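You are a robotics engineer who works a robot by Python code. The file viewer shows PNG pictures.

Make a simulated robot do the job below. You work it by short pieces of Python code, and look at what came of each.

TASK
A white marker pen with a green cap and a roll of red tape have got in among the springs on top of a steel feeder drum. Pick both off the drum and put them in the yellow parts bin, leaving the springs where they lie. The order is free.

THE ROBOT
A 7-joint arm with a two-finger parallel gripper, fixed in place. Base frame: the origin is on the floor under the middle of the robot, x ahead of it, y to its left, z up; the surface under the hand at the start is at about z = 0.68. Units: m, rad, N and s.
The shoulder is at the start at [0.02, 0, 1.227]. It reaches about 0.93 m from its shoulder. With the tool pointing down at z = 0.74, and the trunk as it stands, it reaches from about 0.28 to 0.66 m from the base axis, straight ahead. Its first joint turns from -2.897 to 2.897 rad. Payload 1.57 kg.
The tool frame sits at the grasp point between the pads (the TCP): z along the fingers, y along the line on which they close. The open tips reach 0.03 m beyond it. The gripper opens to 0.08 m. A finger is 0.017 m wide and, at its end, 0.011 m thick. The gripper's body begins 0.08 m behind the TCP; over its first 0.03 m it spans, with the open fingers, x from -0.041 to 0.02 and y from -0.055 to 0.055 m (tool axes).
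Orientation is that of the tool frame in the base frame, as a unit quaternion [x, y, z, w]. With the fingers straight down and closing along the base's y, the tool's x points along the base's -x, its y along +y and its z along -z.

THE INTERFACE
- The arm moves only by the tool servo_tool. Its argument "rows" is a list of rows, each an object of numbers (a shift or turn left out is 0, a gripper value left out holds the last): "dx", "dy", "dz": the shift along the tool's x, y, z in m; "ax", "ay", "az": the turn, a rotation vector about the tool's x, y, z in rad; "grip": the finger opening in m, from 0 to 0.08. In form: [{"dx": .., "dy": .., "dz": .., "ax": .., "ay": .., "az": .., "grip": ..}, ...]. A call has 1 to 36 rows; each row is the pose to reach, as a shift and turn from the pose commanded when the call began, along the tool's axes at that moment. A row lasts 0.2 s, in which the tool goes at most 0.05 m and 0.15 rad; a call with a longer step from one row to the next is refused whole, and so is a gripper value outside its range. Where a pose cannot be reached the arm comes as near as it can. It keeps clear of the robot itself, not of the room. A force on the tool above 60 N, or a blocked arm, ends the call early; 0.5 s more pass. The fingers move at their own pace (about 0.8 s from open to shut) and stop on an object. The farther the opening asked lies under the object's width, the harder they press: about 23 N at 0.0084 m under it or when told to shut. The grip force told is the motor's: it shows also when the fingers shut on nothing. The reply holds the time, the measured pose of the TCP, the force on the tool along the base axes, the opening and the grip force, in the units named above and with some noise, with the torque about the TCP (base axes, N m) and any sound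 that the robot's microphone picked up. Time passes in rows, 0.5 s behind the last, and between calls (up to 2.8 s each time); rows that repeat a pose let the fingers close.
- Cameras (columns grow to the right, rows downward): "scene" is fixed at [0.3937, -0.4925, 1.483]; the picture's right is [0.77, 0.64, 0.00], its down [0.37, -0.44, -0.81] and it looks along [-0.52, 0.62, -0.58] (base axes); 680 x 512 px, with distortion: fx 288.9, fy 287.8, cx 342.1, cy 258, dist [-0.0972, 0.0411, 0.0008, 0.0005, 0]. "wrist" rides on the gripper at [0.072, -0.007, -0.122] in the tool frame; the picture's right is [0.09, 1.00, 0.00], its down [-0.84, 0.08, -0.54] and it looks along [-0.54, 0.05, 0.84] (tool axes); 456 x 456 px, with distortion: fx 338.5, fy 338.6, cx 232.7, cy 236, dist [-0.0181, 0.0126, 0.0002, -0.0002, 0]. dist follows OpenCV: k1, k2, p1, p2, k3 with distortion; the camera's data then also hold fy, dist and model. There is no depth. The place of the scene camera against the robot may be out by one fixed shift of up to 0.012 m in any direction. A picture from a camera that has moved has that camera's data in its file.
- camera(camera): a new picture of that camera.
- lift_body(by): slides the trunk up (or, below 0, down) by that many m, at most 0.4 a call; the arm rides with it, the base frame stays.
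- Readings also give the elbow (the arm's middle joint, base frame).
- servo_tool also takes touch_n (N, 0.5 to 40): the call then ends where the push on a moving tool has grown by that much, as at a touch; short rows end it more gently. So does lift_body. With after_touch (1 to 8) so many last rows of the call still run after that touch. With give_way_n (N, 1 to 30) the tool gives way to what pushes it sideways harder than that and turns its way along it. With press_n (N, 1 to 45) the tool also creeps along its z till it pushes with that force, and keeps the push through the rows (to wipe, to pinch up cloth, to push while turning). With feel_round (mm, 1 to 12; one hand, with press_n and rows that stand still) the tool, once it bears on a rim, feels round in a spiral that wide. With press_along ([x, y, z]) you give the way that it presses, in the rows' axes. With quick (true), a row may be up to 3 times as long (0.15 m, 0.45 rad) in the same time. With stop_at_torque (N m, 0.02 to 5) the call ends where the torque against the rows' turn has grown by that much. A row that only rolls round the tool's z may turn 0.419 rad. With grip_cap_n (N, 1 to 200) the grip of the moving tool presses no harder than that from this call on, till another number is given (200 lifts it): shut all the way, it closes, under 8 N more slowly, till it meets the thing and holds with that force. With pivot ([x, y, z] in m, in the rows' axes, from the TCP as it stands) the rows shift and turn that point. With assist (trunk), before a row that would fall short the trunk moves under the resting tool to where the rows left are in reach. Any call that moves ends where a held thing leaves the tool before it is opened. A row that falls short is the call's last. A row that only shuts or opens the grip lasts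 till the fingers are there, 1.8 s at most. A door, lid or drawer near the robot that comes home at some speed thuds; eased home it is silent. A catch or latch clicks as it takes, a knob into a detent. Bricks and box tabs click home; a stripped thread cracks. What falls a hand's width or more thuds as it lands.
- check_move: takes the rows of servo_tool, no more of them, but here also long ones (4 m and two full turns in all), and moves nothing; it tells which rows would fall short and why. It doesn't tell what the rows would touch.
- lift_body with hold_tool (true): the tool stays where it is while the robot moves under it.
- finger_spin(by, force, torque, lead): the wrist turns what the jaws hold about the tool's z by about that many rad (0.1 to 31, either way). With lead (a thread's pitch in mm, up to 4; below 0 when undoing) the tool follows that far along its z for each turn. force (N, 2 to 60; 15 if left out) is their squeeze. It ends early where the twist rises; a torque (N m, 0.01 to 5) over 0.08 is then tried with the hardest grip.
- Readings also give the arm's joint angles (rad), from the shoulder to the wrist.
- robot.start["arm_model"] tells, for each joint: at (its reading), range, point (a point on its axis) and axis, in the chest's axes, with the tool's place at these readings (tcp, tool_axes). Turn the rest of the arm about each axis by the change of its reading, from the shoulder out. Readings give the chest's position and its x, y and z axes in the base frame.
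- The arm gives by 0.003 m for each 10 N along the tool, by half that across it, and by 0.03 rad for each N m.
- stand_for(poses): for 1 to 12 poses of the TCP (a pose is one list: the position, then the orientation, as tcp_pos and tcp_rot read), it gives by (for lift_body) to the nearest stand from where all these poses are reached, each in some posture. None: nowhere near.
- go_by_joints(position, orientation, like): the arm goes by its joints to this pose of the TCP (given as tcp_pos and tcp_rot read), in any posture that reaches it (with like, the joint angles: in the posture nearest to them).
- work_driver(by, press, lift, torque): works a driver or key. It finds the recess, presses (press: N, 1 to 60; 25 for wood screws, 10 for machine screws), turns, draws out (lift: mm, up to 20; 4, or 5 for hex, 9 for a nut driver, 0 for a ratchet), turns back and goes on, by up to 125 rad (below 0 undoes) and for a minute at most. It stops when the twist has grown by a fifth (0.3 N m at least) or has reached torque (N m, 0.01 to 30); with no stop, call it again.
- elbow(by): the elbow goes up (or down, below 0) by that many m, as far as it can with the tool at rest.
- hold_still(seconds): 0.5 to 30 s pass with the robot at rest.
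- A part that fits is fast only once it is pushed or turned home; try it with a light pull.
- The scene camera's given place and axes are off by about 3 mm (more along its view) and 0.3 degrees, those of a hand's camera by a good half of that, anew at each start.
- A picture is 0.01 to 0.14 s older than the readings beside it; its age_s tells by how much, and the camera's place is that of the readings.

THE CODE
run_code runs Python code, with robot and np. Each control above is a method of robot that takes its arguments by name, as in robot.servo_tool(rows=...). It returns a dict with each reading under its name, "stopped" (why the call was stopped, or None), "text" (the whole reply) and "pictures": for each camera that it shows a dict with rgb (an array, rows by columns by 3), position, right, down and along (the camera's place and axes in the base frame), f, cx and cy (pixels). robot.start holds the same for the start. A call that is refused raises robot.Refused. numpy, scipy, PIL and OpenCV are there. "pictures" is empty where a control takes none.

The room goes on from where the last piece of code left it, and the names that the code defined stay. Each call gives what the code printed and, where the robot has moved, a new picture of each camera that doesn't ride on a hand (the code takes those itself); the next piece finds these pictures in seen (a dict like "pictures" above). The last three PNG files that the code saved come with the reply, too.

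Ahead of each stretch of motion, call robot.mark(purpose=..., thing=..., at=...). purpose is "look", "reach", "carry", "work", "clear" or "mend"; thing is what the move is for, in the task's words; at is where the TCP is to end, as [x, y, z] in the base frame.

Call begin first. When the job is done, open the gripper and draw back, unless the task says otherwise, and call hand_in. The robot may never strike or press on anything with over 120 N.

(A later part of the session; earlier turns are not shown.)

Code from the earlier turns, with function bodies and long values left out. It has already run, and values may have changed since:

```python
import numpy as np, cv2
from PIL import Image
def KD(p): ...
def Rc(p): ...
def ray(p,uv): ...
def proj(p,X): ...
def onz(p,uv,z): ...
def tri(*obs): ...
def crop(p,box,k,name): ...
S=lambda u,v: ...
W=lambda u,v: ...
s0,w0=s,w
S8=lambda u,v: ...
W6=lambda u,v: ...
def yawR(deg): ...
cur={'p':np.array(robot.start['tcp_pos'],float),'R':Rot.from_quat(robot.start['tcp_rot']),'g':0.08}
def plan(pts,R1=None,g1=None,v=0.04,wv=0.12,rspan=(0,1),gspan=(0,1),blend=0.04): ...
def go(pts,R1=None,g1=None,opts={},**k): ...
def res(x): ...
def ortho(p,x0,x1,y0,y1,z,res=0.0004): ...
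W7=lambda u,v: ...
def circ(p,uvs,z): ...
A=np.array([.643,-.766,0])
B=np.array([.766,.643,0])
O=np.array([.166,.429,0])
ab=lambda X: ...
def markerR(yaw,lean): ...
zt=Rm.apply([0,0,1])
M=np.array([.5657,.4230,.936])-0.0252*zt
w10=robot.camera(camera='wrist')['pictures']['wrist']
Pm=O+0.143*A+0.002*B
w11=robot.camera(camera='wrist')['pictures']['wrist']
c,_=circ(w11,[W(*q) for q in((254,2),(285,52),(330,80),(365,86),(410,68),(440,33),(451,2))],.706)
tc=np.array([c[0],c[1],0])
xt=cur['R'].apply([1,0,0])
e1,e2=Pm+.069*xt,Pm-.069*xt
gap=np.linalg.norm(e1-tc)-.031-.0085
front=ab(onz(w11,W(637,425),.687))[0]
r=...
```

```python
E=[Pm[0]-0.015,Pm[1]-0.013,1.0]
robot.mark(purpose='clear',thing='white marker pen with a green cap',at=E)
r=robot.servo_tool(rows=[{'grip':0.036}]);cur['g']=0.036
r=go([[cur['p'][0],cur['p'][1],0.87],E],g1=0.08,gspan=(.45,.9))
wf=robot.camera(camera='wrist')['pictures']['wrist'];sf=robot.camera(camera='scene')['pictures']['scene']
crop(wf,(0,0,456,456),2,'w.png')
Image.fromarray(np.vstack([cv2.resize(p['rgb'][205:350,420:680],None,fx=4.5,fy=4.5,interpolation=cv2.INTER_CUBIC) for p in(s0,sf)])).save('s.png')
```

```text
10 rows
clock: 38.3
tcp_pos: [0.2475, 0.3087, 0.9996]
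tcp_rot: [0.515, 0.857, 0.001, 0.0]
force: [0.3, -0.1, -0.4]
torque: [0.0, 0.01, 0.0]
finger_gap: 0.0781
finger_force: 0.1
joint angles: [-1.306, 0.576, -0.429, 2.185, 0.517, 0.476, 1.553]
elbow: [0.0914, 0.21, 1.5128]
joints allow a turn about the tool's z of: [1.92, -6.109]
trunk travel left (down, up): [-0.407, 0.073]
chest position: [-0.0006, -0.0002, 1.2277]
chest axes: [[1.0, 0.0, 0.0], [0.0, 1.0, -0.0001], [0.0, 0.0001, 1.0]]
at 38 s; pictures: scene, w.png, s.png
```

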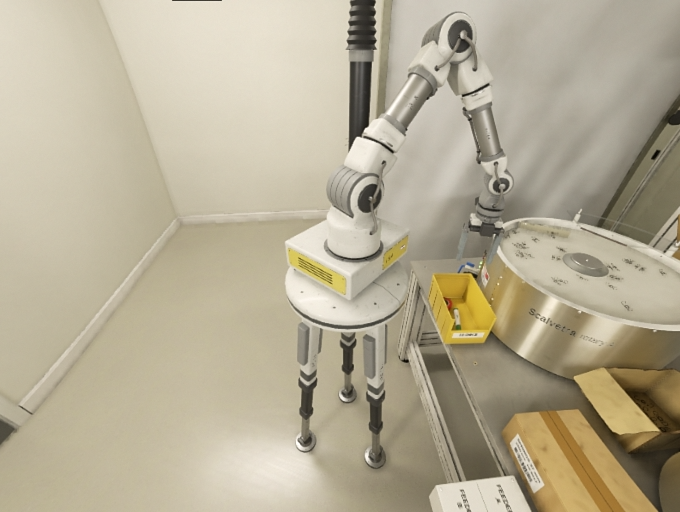

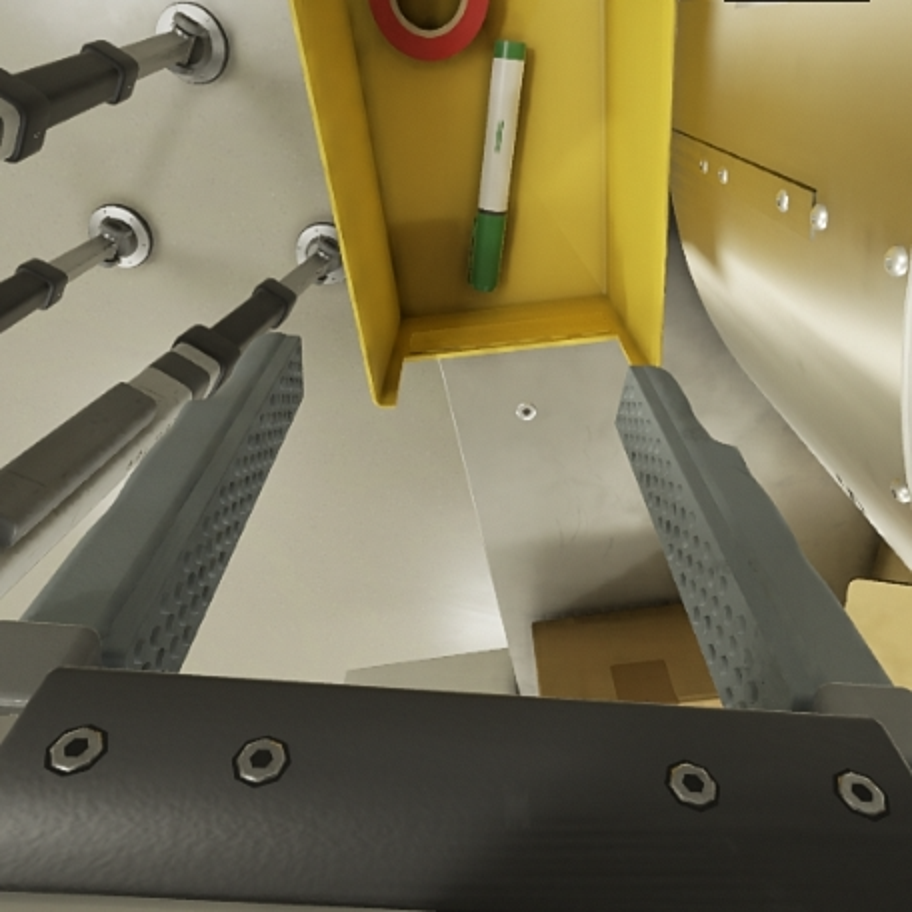

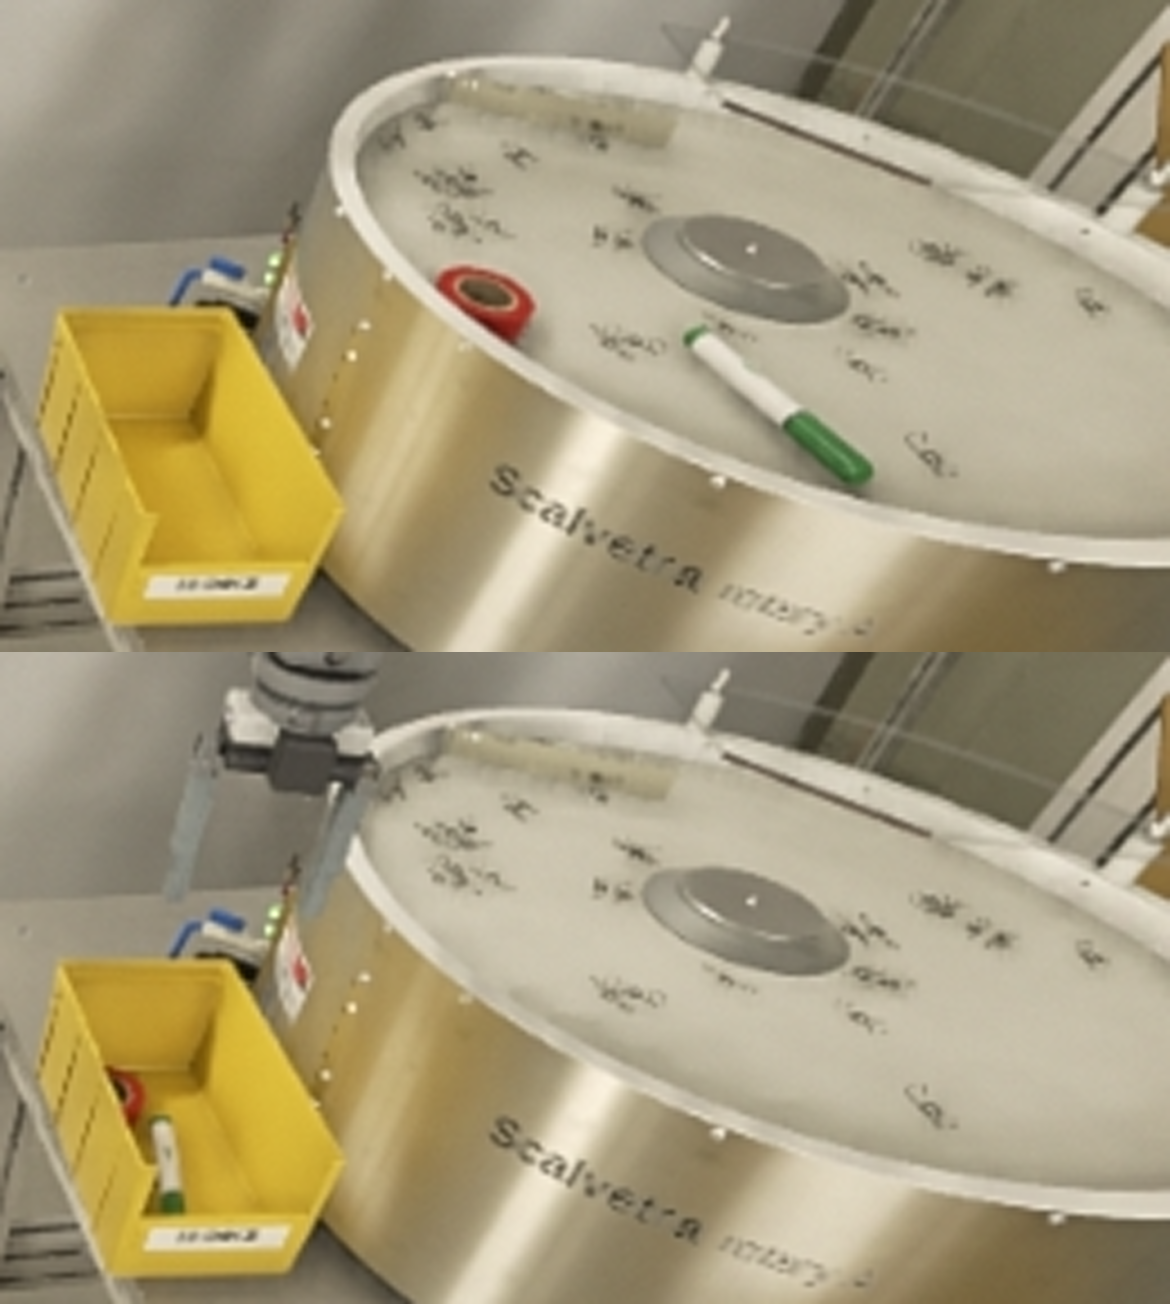

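Request:
hand_in()

```text
Handed in.
```

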